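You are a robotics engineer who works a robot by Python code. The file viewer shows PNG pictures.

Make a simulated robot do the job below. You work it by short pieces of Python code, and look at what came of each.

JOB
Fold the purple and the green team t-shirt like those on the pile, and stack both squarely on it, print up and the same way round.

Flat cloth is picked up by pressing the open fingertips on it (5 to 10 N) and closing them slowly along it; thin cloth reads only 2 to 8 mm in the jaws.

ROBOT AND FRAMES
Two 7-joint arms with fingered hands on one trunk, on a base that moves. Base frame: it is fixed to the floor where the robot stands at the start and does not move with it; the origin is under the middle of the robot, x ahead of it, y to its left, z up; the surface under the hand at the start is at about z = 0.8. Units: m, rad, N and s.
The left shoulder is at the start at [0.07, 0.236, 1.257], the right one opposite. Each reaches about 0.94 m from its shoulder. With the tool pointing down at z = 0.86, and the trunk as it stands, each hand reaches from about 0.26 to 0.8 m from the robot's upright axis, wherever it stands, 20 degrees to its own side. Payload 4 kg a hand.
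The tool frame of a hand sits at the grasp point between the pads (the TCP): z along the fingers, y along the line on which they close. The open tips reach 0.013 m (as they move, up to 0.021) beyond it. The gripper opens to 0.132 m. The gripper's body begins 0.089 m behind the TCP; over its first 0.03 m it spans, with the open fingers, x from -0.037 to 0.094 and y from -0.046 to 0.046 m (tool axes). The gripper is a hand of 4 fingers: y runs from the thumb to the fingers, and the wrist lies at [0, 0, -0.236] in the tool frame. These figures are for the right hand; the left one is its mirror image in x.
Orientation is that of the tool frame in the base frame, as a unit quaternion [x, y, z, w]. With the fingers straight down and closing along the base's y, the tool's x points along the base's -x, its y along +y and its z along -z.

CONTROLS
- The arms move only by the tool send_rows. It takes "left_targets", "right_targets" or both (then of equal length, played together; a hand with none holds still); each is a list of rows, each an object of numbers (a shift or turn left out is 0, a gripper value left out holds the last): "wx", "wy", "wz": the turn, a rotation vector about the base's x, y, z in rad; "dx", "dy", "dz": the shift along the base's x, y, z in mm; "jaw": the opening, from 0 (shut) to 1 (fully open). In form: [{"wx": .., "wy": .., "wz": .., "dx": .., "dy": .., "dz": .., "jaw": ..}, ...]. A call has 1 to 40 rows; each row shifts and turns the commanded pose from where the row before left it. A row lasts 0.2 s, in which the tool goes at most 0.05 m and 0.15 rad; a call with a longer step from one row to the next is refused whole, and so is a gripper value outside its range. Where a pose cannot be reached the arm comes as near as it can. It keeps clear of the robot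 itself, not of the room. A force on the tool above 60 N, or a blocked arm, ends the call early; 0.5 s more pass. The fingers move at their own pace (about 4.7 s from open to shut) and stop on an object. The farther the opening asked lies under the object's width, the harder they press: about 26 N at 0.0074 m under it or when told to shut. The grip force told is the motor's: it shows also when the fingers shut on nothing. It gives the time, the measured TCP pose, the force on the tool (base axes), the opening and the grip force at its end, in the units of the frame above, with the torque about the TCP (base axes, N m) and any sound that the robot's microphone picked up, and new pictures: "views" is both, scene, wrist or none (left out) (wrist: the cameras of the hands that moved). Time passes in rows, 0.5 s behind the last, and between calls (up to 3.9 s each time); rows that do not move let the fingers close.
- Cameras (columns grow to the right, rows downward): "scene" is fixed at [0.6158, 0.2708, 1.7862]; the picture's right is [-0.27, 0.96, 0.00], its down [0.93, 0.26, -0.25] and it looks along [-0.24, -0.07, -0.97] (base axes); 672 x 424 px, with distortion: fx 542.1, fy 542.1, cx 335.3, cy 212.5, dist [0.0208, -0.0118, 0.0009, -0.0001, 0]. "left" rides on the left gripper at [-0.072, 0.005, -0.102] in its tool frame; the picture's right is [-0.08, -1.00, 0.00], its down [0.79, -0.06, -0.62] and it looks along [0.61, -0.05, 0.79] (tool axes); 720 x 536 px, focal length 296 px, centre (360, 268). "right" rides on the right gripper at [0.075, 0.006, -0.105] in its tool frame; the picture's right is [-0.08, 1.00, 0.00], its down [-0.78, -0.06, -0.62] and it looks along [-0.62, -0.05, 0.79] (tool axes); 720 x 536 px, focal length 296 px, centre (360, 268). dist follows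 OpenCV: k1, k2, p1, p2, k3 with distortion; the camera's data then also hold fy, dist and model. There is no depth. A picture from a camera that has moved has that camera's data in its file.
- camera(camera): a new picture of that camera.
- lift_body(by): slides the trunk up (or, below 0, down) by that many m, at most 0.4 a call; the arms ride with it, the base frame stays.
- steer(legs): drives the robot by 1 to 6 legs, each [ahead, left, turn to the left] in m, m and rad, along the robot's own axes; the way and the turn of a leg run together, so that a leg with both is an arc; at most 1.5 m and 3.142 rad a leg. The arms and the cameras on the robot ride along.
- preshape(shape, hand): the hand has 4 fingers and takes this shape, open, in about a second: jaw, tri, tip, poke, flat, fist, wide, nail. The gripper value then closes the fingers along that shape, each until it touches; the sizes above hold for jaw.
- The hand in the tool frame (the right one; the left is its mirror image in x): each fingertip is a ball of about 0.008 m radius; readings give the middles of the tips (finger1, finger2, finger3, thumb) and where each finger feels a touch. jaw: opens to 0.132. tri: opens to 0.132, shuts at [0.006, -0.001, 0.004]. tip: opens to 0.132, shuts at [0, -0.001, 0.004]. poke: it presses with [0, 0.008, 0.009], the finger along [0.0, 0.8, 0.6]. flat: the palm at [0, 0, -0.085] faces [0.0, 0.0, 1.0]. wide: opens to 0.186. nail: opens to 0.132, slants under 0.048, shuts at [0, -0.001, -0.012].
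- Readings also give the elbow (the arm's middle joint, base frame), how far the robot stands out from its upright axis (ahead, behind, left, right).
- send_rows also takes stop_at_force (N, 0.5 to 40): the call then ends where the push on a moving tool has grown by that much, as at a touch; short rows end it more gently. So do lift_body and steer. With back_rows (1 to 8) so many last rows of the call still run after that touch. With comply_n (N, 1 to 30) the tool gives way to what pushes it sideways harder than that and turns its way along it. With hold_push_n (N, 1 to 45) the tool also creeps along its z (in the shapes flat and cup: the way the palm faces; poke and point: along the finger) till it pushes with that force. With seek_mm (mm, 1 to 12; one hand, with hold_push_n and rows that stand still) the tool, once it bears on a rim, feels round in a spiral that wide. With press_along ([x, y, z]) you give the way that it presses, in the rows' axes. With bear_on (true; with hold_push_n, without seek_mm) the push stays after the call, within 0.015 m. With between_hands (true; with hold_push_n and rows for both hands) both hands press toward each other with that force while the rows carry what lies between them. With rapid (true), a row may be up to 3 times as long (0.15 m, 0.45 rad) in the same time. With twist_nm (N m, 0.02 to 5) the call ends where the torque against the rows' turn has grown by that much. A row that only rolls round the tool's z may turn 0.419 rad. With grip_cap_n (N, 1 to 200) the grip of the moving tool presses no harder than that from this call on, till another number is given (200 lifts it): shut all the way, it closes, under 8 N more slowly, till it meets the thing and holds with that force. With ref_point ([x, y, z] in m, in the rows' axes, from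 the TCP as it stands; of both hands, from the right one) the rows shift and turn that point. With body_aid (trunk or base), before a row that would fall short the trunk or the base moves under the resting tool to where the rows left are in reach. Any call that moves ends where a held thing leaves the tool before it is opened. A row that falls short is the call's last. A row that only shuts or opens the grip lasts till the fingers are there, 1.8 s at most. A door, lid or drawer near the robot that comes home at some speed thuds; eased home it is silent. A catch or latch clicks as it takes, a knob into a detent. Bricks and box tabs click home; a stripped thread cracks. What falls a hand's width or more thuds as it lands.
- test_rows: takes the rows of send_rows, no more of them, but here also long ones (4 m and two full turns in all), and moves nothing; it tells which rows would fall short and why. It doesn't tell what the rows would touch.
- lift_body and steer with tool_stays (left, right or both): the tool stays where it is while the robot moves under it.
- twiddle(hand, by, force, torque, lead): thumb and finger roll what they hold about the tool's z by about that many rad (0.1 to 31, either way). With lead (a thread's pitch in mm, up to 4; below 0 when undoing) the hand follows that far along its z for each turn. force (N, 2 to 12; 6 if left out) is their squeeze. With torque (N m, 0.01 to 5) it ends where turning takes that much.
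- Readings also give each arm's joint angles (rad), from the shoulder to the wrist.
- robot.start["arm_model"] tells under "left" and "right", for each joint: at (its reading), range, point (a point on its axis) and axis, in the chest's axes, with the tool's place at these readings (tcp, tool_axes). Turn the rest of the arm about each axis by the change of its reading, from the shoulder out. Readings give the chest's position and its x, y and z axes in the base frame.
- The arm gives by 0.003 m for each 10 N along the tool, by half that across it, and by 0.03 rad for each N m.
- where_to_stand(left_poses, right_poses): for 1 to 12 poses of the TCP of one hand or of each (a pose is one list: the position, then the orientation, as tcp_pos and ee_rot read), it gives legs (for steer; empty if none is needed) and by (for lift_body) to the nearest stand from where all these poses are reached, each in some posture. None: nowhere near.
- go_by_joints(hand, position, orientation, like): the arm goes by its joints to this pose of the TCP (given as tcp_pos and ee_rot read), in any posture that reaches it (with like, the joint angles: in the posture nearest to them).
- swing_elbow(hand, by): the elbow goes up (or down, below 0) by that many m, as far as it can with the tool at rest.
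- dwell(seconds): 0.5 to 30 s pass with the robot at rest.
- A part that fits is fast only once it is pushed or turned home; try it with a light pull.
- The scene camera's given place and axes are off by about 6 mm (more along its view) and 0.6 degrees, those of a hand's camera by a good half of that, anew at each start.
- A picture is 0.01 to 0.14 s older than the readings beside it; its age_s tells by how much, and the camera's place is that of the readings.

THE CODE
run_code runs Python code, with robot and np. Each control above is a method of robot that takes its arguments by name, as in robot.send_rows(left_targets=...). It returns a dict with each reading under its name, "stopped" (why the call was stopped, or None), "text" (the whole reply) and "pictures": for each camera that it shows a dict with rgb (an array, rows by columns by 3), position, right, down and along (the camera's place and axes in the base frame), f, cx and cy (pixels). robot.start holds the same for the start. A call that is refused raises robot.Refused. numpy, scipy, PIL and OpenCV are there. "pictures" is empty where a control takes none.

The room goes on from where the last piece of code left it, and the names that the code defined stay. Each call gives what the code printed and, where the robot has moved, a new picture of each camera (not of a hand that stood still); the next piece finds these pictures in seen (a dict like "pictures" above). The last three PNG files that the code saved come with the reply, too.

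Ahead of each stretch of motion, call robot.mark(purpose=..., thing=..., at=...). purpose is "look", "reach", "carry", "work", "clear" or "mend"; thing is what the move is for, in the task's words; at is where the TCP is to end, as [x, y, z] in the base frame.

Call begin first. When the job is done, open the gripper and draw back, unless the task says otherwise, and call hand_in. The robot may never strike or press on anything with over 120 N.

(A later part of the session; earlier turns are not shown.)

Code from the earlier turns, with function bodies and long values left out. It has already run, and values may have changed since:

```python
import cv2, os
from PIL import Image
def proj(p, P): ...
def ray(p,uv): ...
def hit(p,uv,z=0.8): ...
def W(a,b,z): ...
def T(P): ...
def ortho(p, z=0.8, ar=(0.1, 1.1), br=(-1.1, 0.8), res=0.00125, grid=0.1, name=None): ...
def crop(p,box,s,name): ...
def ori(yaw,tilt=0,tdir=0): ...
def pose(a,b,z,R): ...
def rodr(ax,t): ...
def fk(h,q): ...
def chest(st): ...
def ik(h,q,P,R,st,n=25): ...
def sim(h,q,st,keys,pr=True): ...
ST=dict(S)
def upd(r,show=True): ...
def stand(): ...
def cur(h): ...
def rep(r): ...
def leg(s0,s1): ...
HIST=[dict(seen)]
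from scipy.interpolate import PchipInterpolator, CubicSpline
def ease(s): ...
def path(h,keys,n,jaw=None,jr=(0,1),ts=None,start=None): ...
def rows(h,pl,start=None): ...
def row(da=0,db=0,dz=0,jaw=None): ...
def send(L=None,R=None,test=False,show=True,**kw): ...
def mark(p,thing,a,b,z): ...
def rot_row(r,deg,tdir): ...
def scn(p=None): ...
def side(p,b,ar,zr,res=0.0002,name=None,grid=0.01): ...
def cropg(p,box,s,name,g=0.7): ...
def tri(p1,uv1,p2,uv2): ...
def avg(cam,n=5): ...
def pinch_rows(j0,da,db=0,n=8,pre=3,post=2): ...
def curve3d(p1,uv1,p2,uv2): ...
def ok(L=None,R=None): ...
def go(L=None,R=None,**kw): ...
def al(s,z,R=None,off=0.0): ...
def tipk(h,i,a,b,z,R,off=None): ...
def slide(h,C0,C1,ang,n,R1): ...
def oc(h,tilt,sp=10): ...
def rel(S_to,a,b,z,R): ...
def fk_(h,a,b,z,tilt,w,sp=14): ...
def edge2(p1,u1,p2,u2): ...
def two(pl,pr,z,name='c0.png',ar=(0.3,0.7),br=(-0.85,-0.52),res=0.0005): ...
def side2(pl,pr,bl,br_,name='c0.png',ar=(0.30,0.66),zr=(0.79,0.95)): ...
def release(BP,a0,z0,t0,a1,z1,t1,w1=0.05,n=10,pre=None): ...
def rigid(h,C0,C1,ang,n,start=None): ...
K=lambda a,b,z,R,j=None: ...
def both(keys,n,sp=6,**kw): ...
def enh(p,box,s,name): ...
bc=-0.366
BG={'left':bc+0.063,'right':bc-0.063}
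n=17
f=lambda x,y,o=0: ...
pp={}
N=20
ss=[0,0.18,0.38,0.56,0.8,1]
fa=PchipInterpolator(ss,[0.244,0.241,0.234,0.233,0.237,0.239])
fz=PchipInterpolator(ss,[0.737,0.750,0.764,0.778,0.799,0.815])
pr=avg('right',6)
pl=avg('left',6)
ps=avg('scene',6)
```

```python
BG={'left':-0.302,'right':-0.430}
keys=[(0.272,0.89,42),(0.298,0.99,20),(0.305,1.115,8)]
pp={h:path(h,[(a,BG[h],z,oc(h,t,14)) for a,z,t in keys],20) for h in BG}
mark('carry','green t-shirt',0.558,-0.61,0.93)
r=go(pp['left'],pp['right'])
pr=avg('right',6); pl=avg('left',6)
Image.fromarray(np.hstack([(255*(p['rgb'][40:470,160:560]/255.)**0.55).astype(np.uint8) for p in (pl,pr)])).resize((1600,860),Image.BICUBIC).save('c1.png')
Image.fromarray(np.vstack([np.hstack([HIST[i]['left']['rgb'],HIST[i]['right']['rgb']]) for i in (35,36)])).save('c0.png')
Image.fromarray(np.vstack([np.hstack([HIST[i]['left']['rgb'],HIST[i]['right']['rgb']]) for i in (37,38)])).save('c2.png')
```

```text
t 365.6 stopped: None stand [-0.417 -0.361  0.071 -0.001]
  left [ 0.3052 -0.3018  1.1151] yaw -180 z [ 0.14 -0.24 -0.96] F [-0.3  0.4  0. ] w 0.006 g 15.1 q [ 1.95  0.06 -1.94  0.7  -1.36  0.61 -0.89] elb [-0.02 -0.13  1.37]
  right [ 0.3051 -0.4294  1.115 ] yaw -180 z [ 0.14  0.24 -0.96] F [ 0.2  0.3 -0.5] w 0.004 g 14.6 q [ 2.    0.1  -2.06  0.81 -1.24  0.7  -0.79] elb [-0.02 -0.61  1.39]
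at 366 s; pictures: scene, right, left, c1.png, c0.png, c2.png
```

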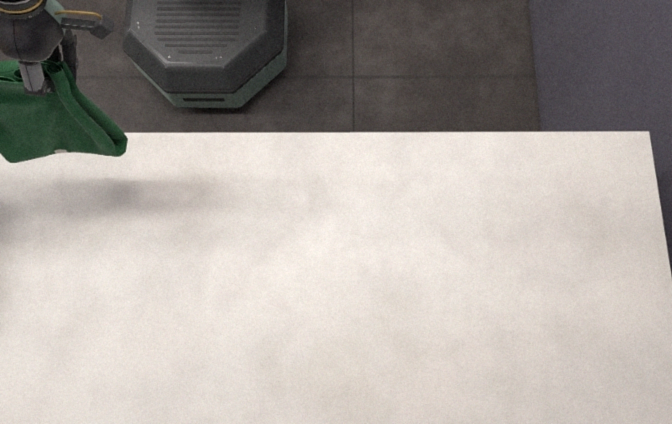

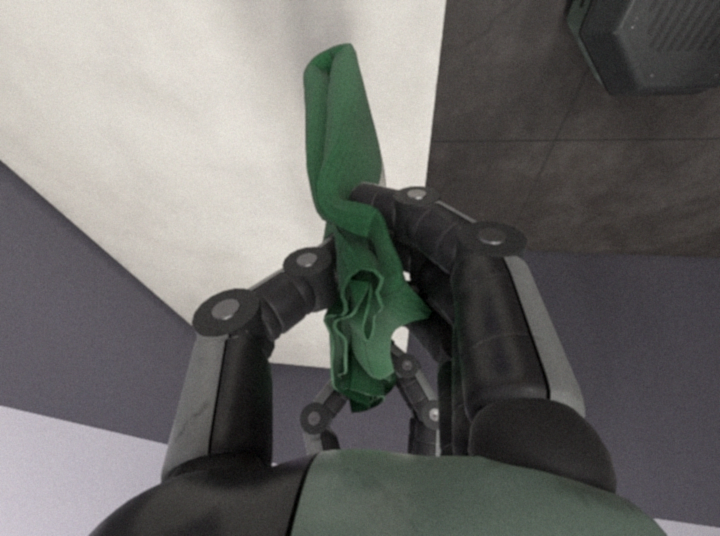

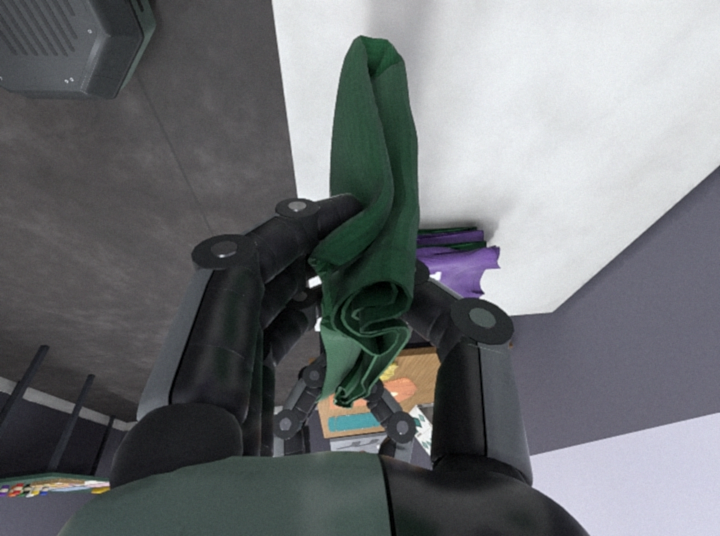

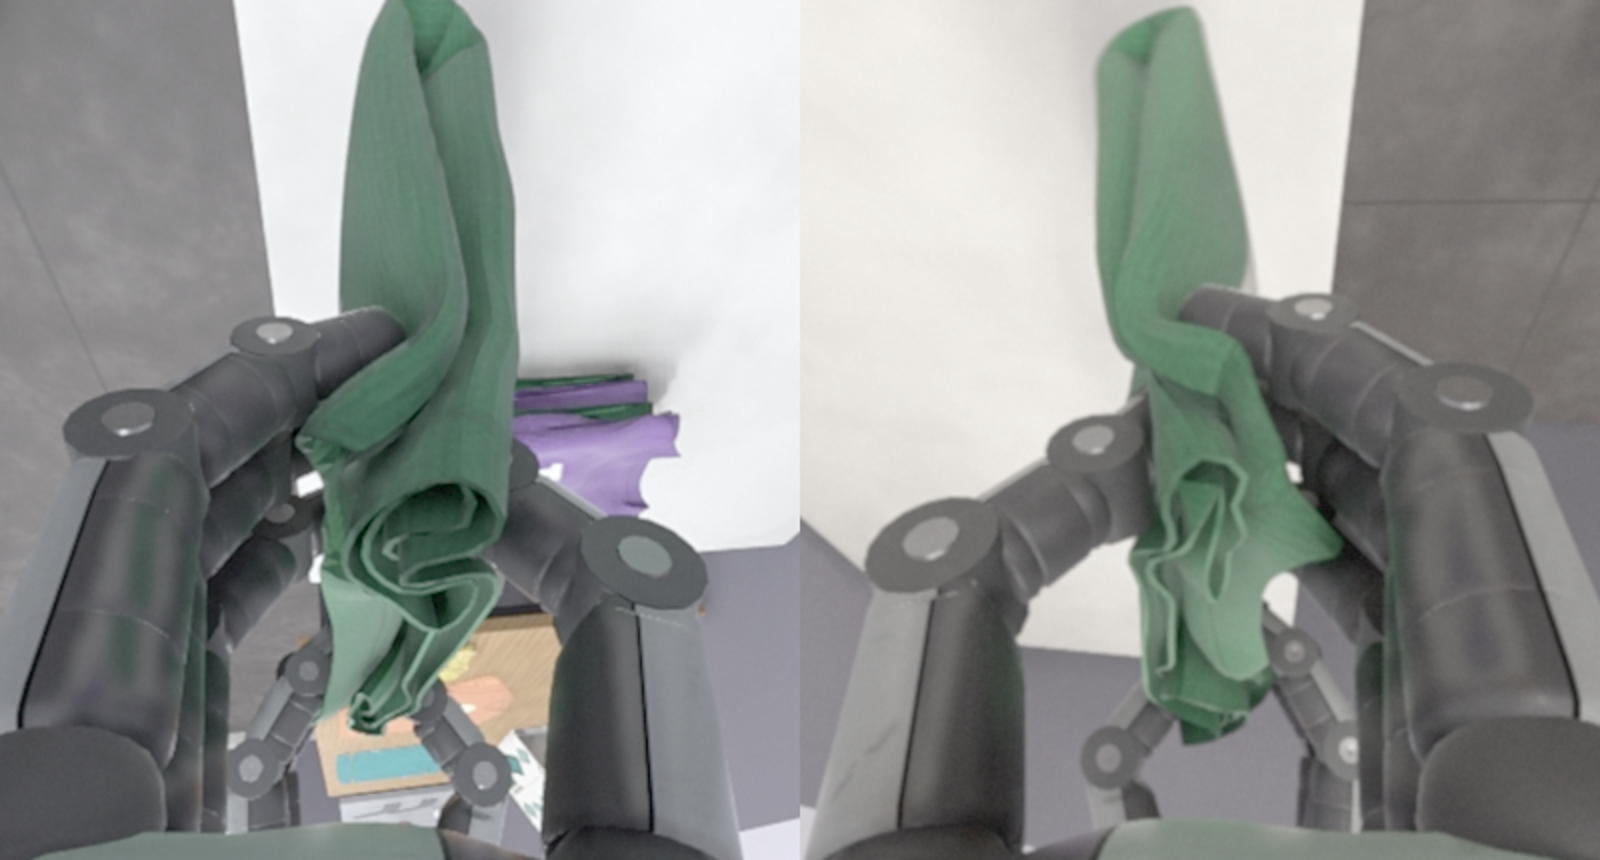

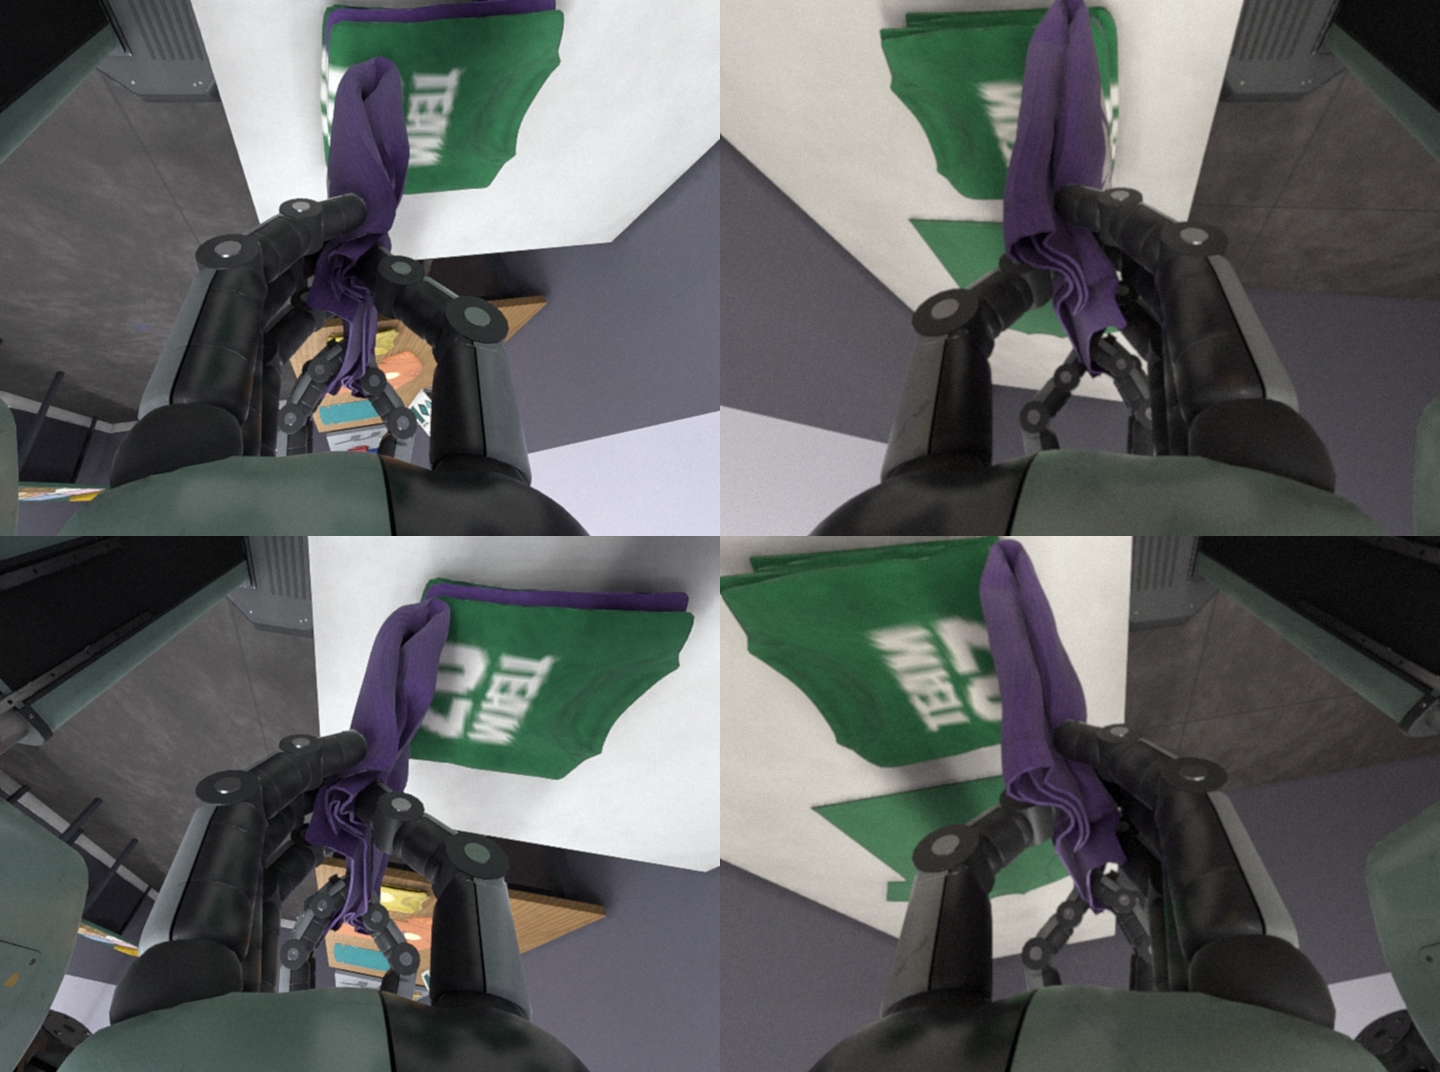

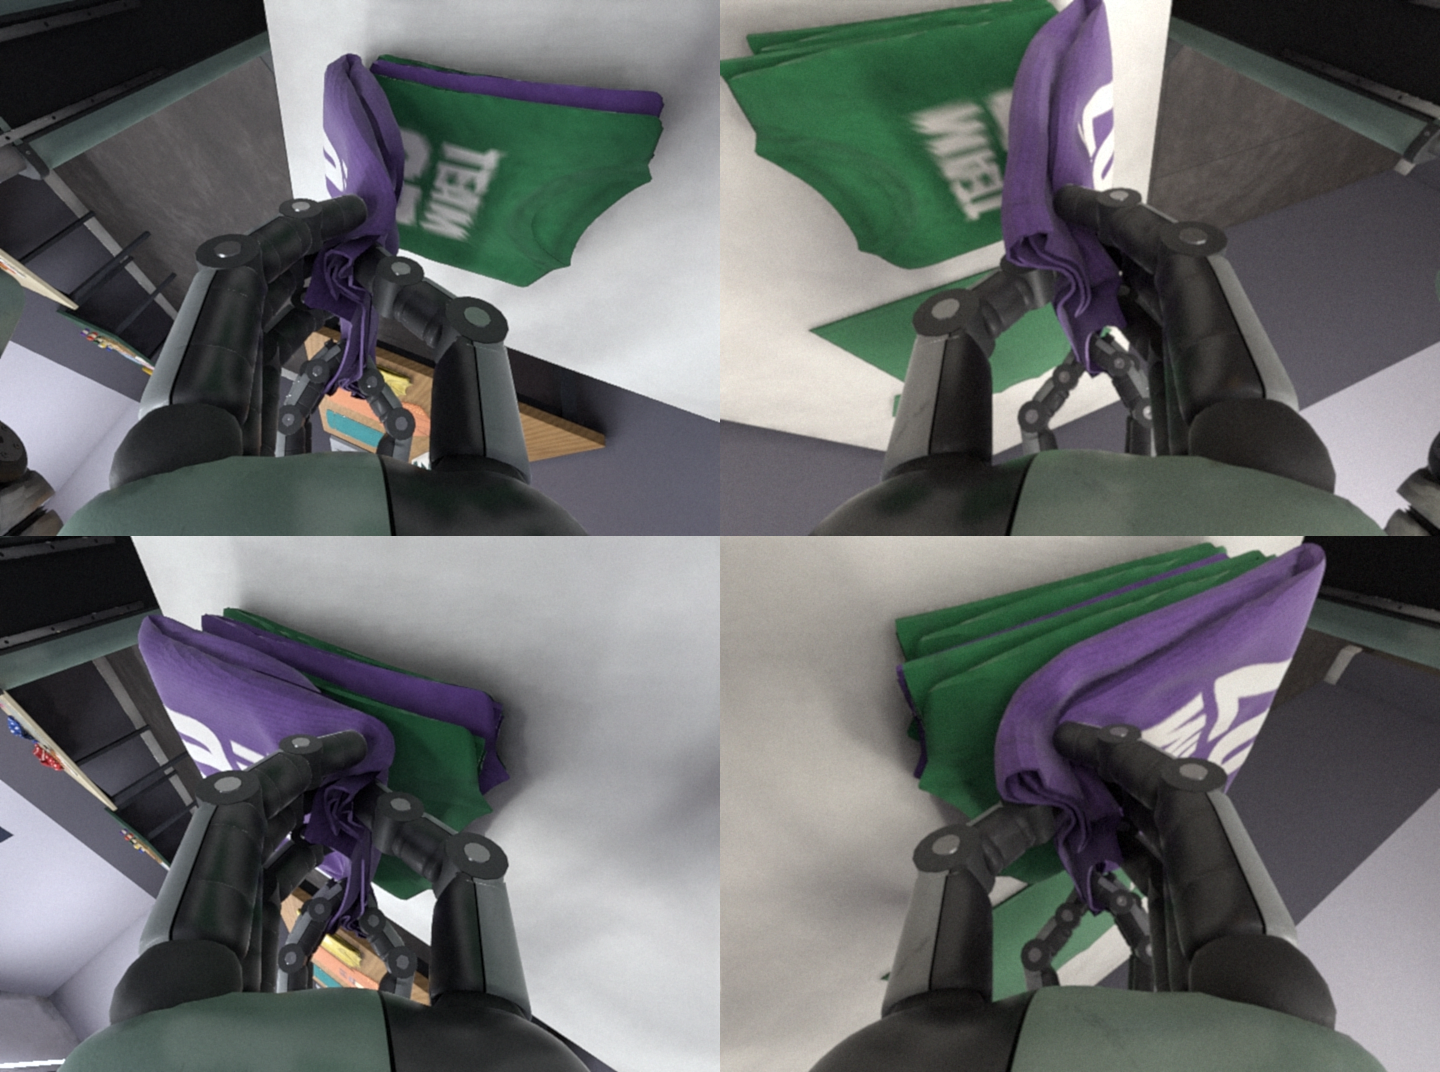

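```python
S=scn(avg('scene',4))
print('bottom left',tri(pl,(360,36),S,(126,135)),tri(pl,(385,39),S,(124,152)),'bottom right',tri(pr,(315,56),S,(9,162)))
r=upd(robot.steer(legs=[leg(stand(),(-0.065,-0.361,0))],tool_stays='both'))
if not r['stopped']: r=upd(robot.steer(legs=[leg(stand(),(0.0,-0.678,0))]))
pr=avg('right',6); pl=avg('left',6)
two(pl,pr,0.885,name='c0.png',ar=(0.3,0.68))
```

```text
bottom left (array([ 0.3214, -0.2621,  0.9471]), 0.0123) (array([ 0.3435, -0.2692,  0.9277]), 0.0097) bottom right (array([ 0.3619, -0.4488,  0.9327]), 0.0008)
t 373.8 stopped: None stand [-0.067 -0.361  0.071 -0.001]
  left [ 0.3037 -0.3006  1.1143] yaw -180 z [ 0.14 -0.23 -0.96] F [-0.6  0.1  0. ] w 0.006 g 14.9 q [ 2.02  0.65 -1.4   2.42 -1.37  0.36  0.3 ] elb [0.27 0.06 1.39]
  right [ 0.3048 -0.4291  1.115 ] yaw -180 z [ 0.14  0.24 -0.96] F [ 0.3  0.2 -0.6] w 0.004 g 14.7 q [ 2.12  0.69 -1.52  2.43 -1.27  0.38  0.29] elb [ 0.25 -0.79  1.41]
t 375.8 stopped: None stand [-0.001 -0.676  0.071 -0.001]
  left [ 0.3708 -0.6207  1.1145] yaw -180 z [ 0.14 -0.23 -0.96] F [-0.5 -0.1  0. ] w 0.006 g 15.3 q [ 2.02  0.66 -1.4   2.42 -1.37  0.36  0.3 ] elb [ 0.34 -0.26  1.39]
  right [ 0.3713 -0.7496  1.1147] yaw 180 z [ 0.14  0.25 -0.96] F [ 0.1 -0.3 -0.5] w 0.004 g 15.1 q [ 2.12  0.68 -1.52  2.42 -1.27  0.38  0.29] elb [ 0.32 -1.11  1.41]
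at 376 s; pictures: scene, right, left, c0.png
```

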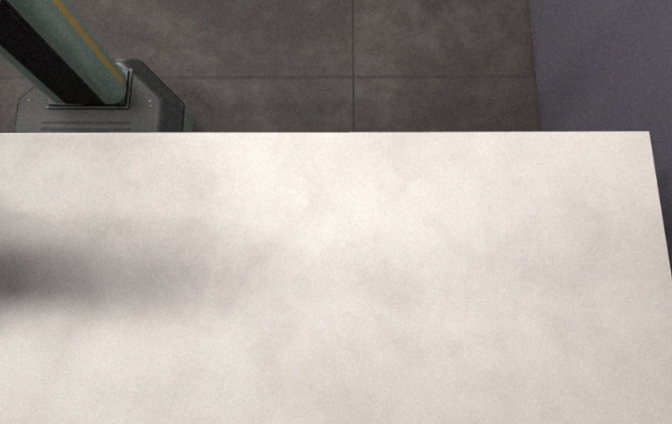

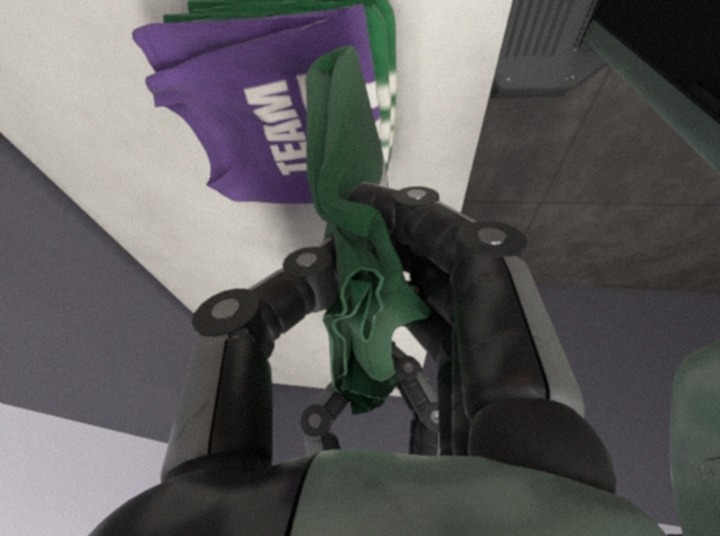

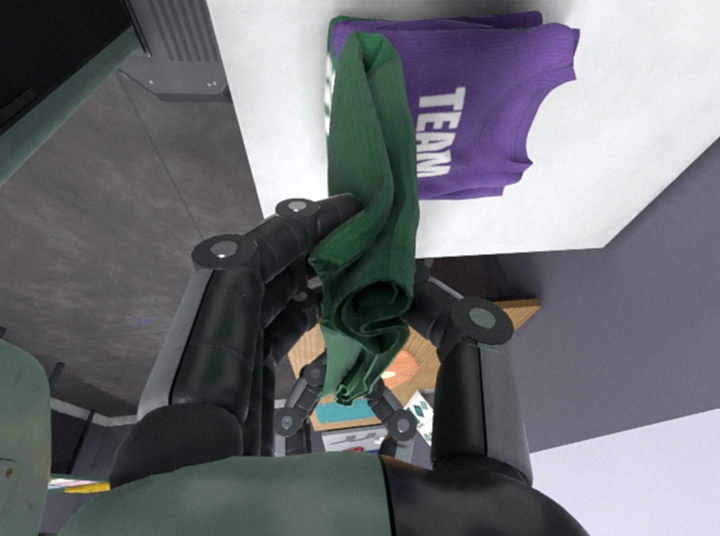

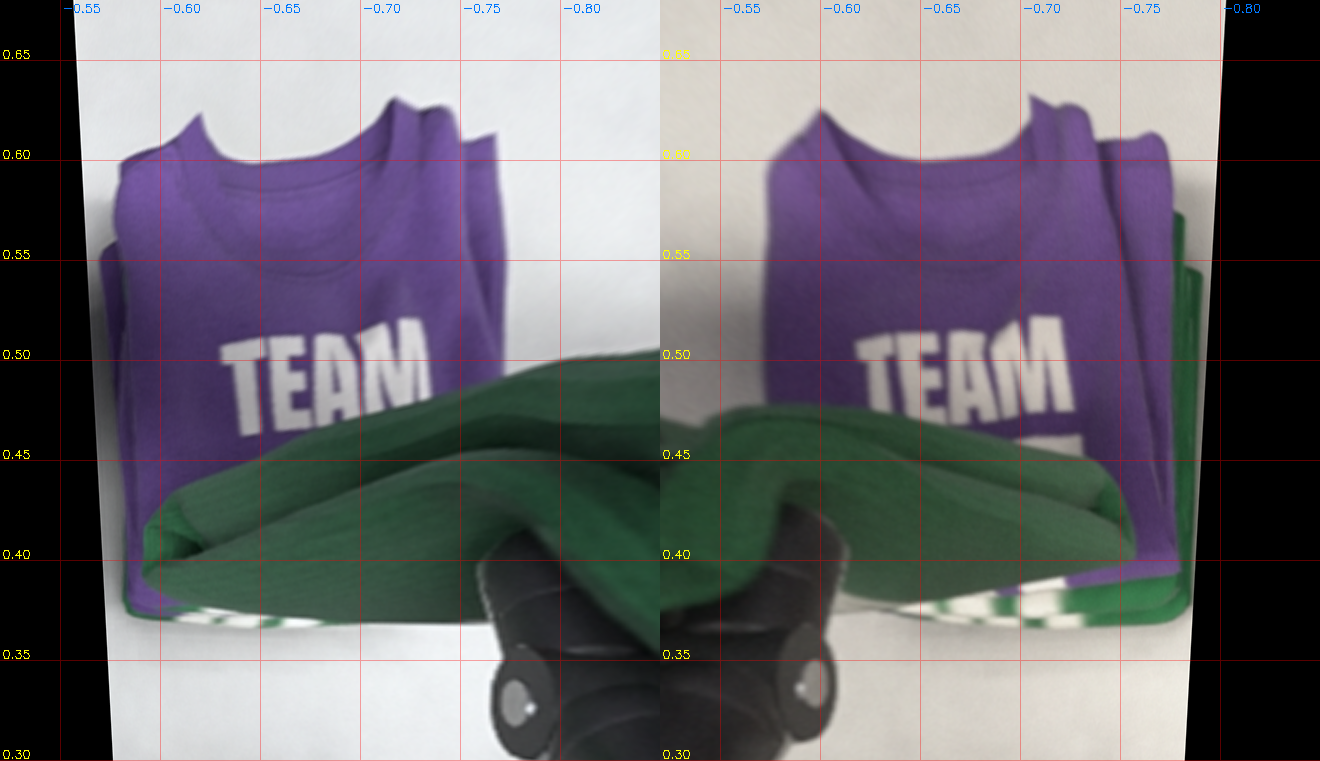

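```python
BP={'left':-0.6225,'right':-0.7515}; DA={'left':0.004,'right':-0.004}
pp={h:path(h,[(0.336+DA[h],BP[h],1.098,oc(h,-12,14))],8) for h in BP}
r=go(pp['left'],pp['right'])
PR0,PL0=pr,pl
pr=avg('right',6); pl=avg('left',6)
two(pl,pr,0.89,name='c0.png',ar=(0.28,0.66))
```

```text
t 379.6 stopped: None stand [-0.002 -0.675  0.071 -0.   ]
  left [ 0.3431 -0.6205  1.0981] yaw 180 z [-0.2  -0.24 -0.95] F [-0.8  0.2 -0.1] w 0.006 g 14.5 q [ 2.02  0.66 -1.57  2.27 -1.24  0.62  0.23] elb [ 0.34 -0.26  1.38]
  right [ 0.3345 -0.7489  1.0982] yaw 180 z [-0.2   0.24 -0.95] F [0.3 0.6 0.3] w 0.004 g 14.5 q [ 2.07  0.7  -1.62  2.31 -1.2   0.64  0.24] elb [ 0.32 -1.11  1.39]
at 380 s; pictures: scene, right, left, c0.png
```

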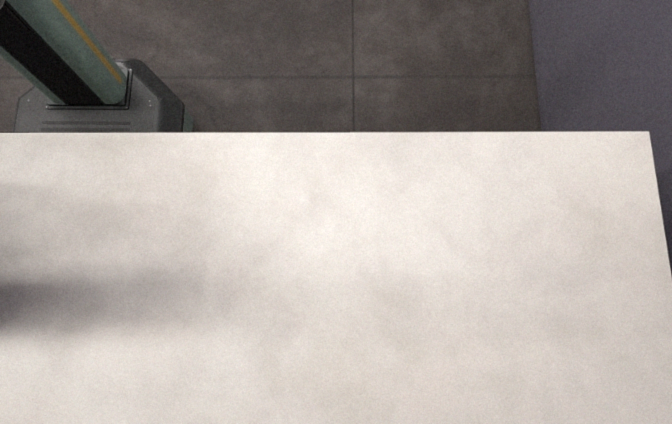

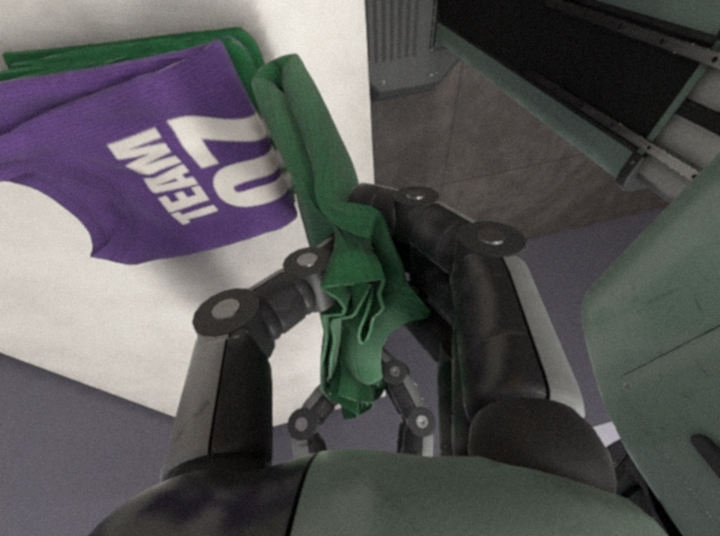

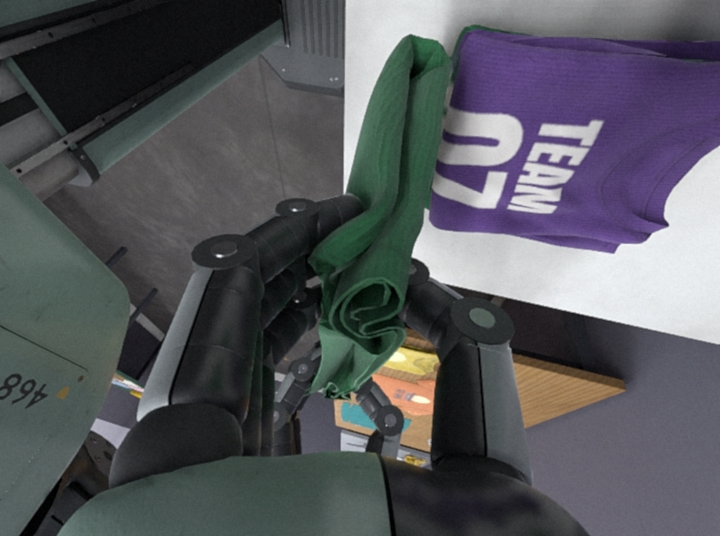

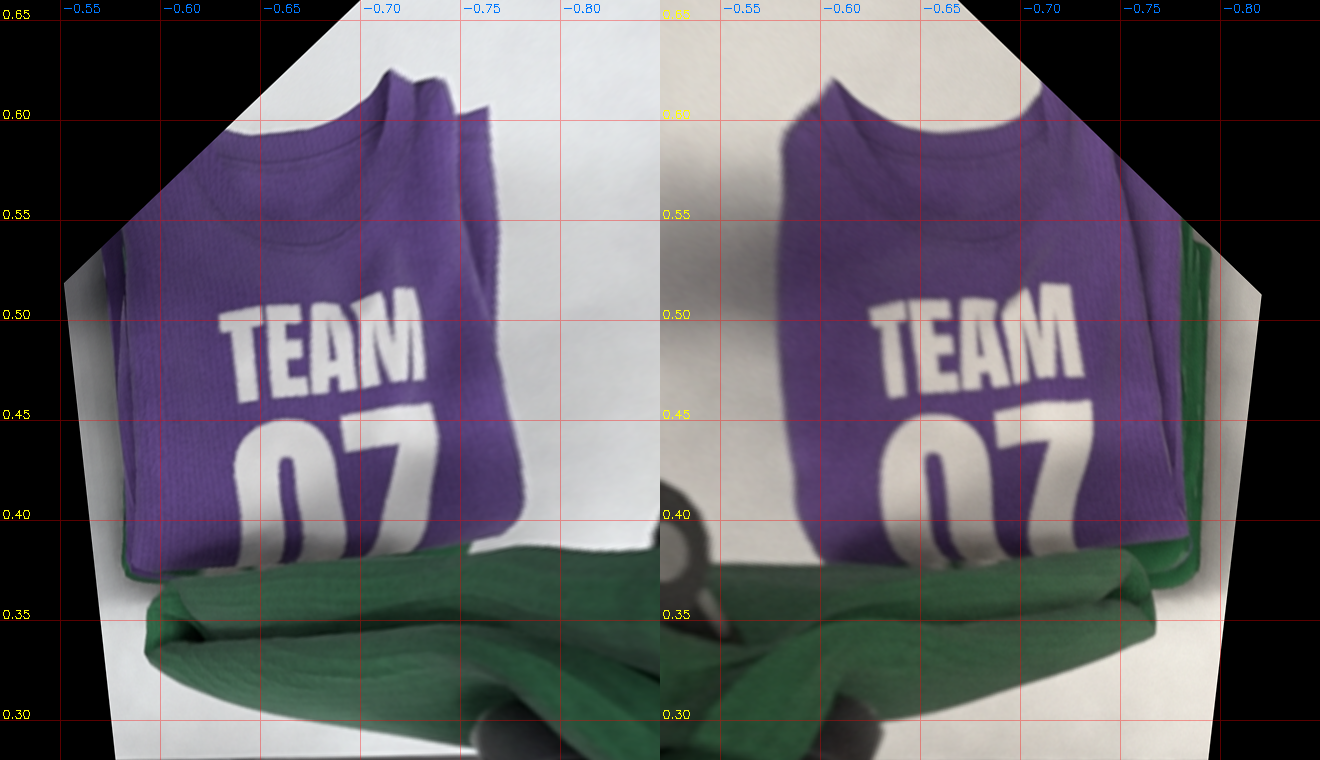

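```python
BP={'left':-0.619,'right':-0.7485}
keys=[(0.347,1.064,-13,1),(0.405,1.054,-17,0.8),(0.468,1.032,-22,0.5)]
pp={h:path(h,[(a+DA[h]*s,BP[h],z,oc(h,t,14)) for a,z,t,s in keys],14) for h in BP}
r=go(pp['left'],pp['right'])
pr=avg('right',6); pl=avg('left',6)
two(pl,pr,0.88,name='c0.png',ar=(0.28,0.66))
side2(pl,pr,-0.586,-0.778,name='c1.png',ar=(0.30,0.56),zr=(0.82,0.98))
```

```text
t 383.6 stopped: None stand [-0.002 -0.675  0.071  0.   ]
  left [ 0.4701 -0.6183  1.0325] yaw -180 z [-0.36 -0.25 -0.9 ] F [-1.  -0.3  0.3] w 0.006 g 15.3 q [ 1.94  0.45 -1.9   1.67 -1.24  0.74 -0.25] elb [ 0.38 -0.32  1.36]
  right [ 0.4658 -0.7479  1.0319] yaw -180 z [-0.36  0.24 -0.9 ] F [-0.1  1.3  1.1] w 0.004 g 14.8 q [ 1.98  0.45 -1.96  1.69 -1.2   0.77 -0.25] elb [ 0.37 -1.04  1.37]
at 384 s; pictures: scene, right, left, c0.png, c1.png
```

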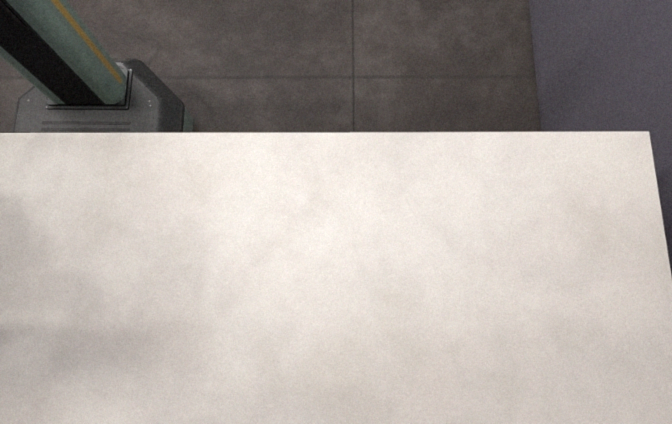

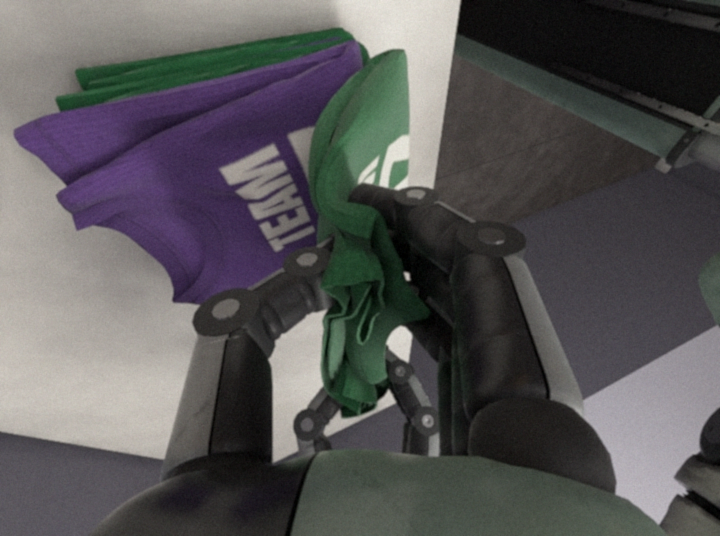

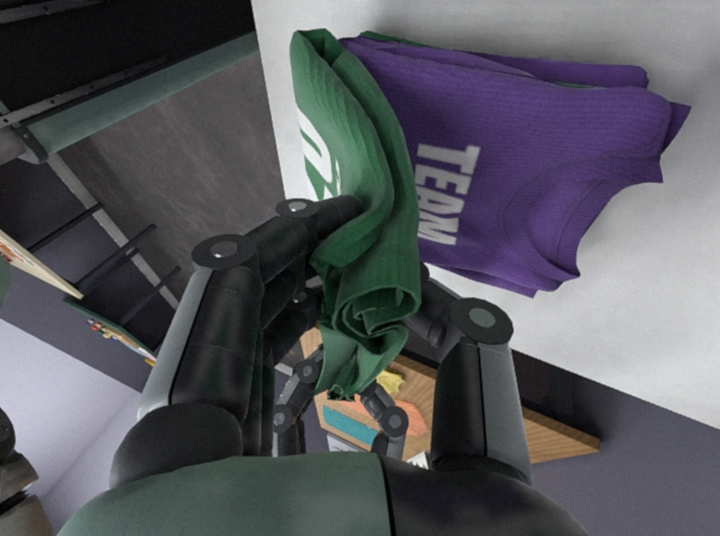

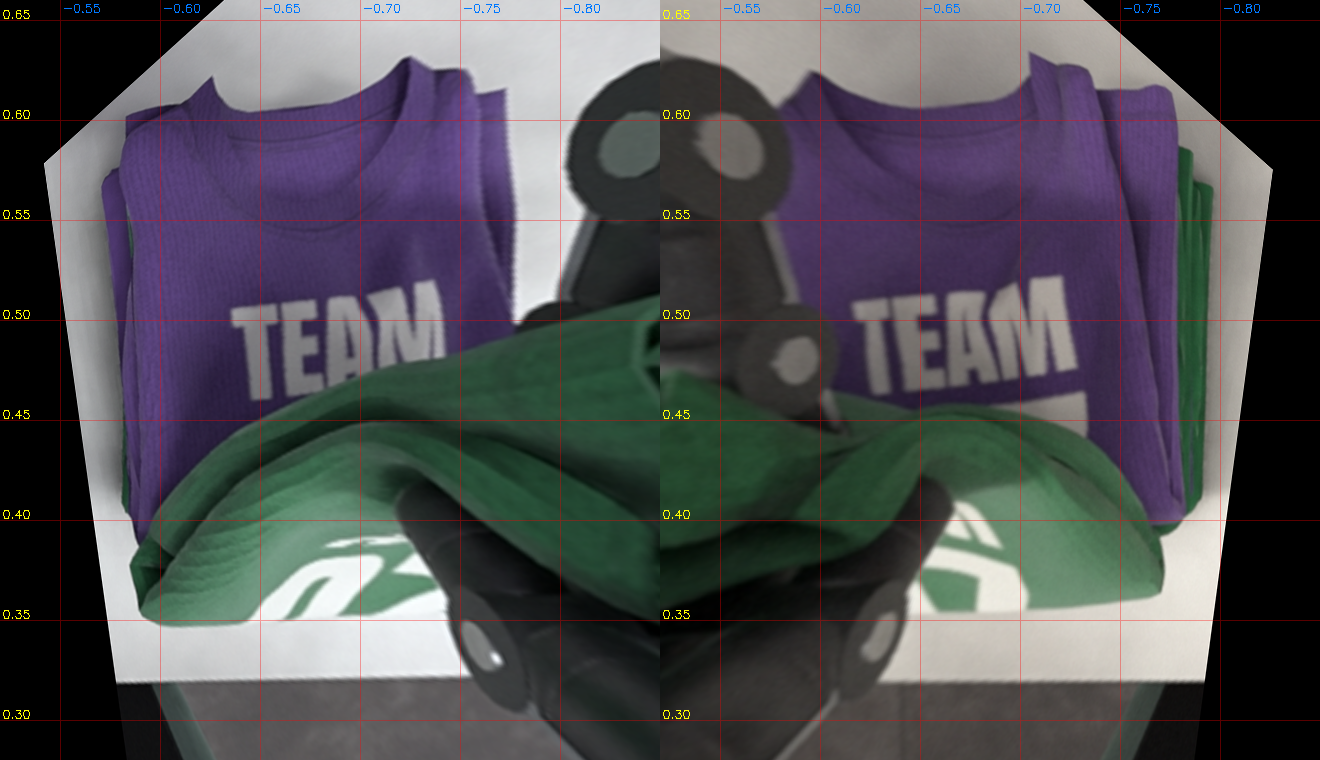

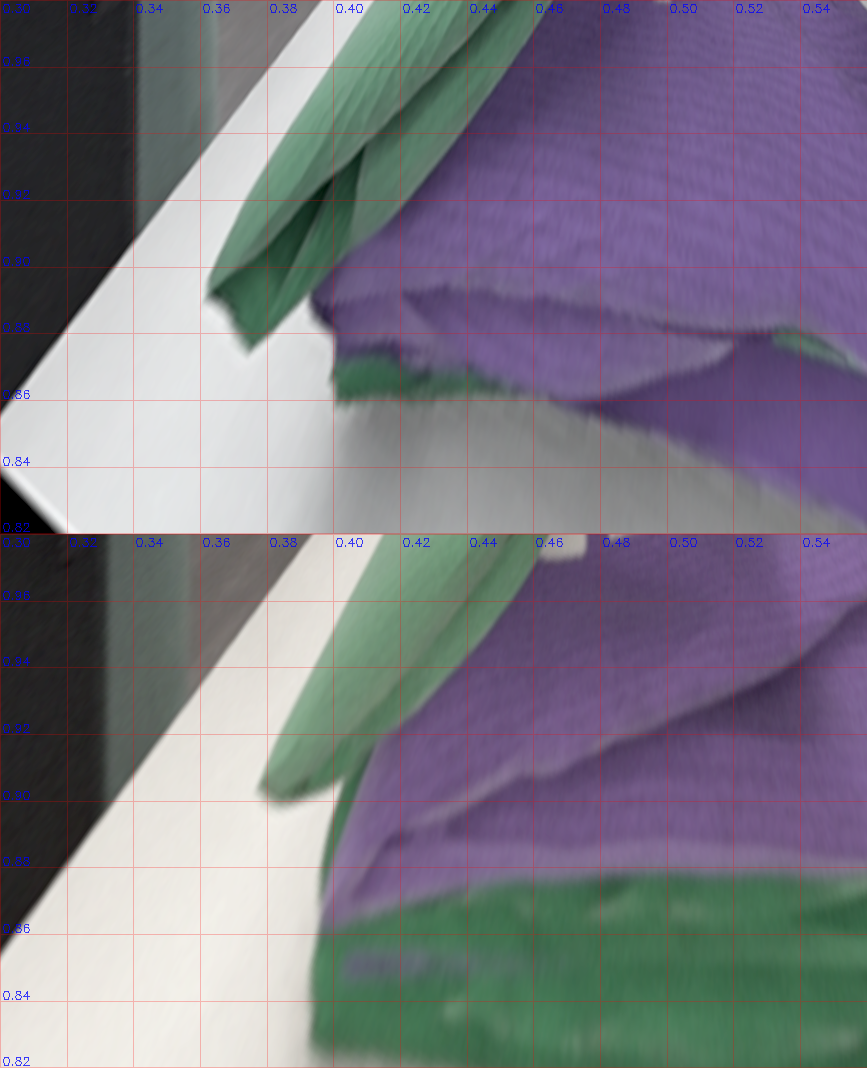

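```python
BP={'left':-0.6155,'right':-0.7455}
keys=[(0.516,0.992,-27,0.2),(0.540,0.954,-32,0),(0.547,0.933,-32,0)]
pp={h:path(h,[(a+DA[h]*s,BP[h],z,oc(h,t,14)) for a,z,t,s in keys],12) for h in BP}
r=go(pp['left'],pp['right'])
pr=avg('right',6); pl=avg('left',6)
two(pl,pr,0.90,name='c0.png',ar=(0.30,0.68))
side2(pl,pr,-0.586,-0.776,name='c1.png',ar=(0.32,0.66),zr=(0.80,0.96))
```

```text
t 387.3 stopped: None stand [-0.002 -0.675  0.071  0.   ]
  left [ 0.5466 -0.6158  0.9331] yaw -180 z [-0.52 -0.24 -0.82] F [-0.4 -0.3  0.8] w 0.006 g 15.0 q [ 1.78  0.04 -2.37  0.98 -1.15  1.19 -0.6 ] elb [ 0.42 -0.45  1.31]
  right [ 0.5466 -0.7455  0.9323] yaw 180 z [-0.51  0.24 -0.82] F [-0.3  1.6  1.8] w 0.004 g 15.1 q [ 1.78  0.06 -2.35  0.98 -1.17  1.17 -0.62] elb [ 0.42 -0.91  1.31]
at 388 s; pictures: scene, right, left, c0.png, c1.png
```

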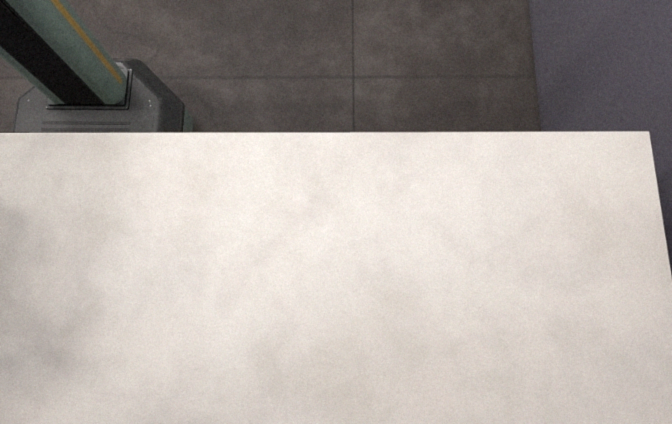

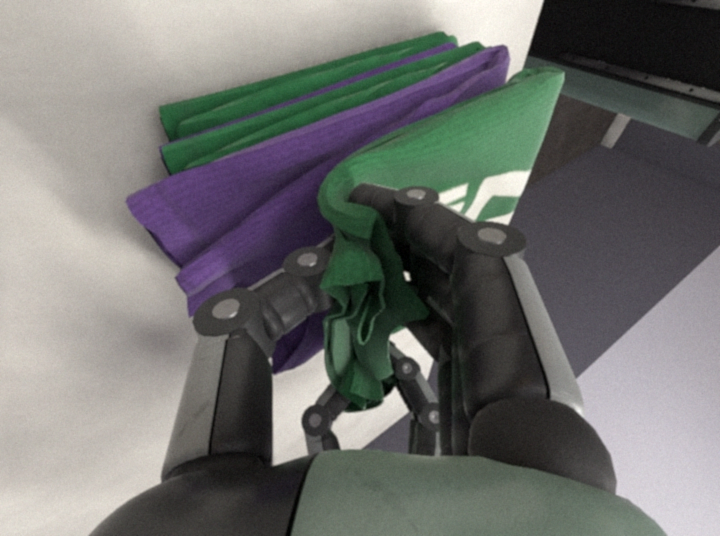

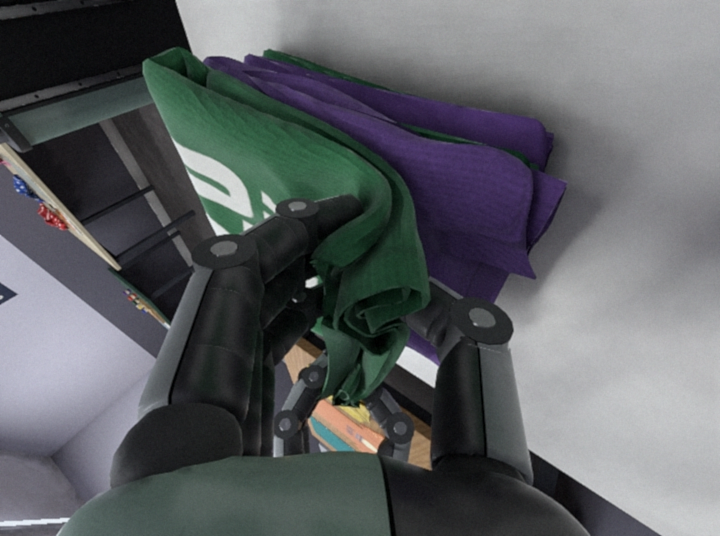

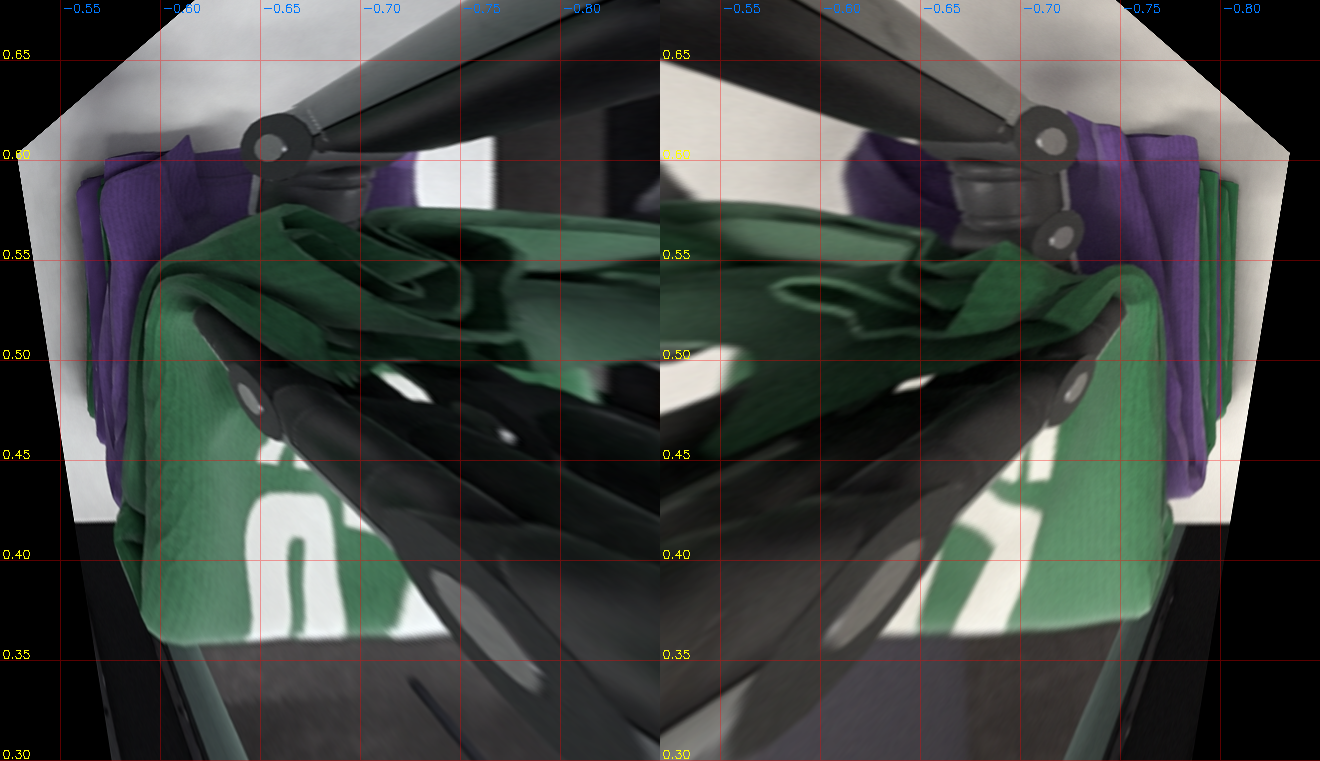

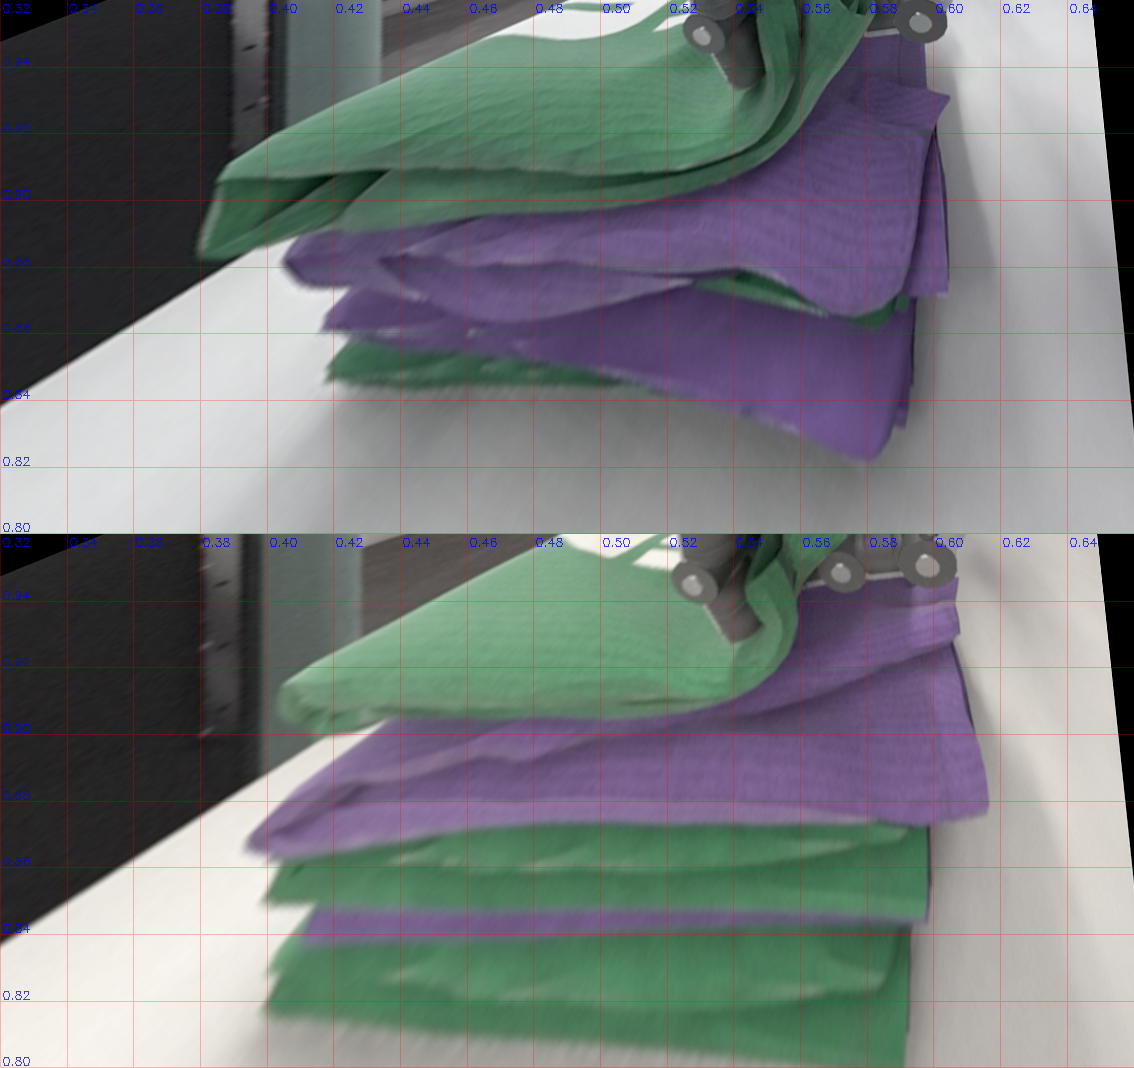

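```python
pp=release(BP,0.539,0.929,-27,0.548,0.932,-10,w1=0.056,n=11)
mark('clear','green t-shirt',*T(pp['left'][-1][0]))
r=go(pp['left'],pp['right'])
pr=avg('right',6); pl=avg('left',6)
two(pl,pr,0.91,name='c0.png',ar=(0.30,0.68))
Image.fromarray(np.hstack([(255*(p['rgb'][40:470,160:560]/255.)**0.55).astype(np.uint8) for p in (pl,pr)])).resize((1600,860),Image.BICUBIC).save('c1.png')
for h in ['left','right']:
    P,R=cur(h); print(h,[T(P+R.apply(t)).round(4) for t in ST[h+'_fingertips']])
```

```text
t 391.2 stopped: None stand [-0.002 -0.675  0.071 -0.   ]
  left [ 0.5836 -0.6146  0.9304] yaw 180 z [-0.17 -0.24 -0.96] F [-0.3  1.   0.4] w 0.0576 g 0.1 q [ 1.8   0.3  -2.07  1.34 -1.05  0.58 -0.45] elb [ 0.41 -0.37  1.32]
  right [ 0.5844 -0.747   0.9316] yaw -180 z [-0.17  0.24 -0.96] F [-0.4 -0.2  0.3] w 0.0576 g 0.0 q [ 1.82  0.3  -2.09  1.34 -1.04  0.6  -0.45] elb [ 0.4  -0.99  1.32]
left [array([ 0.5458, -0.5926,  0.9266]), array([ 0.5465, -0.6156,  0.9319]), array([ 0.5469, -0.6379,  0.9373]), array([ 0.6211, -0.615 ,  0.9195])]
right [array([ 0.5455, -0.7692,  0.9284]), array([ 0.5466, -0.7456,  0.933 ]), array([ 0.5481, -0.7232,  0.9387]), array([ 0.6215, -0.7461,  0.9213])]
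at 391 s; pictures: scene, right, left, c0.png, c1.png
```

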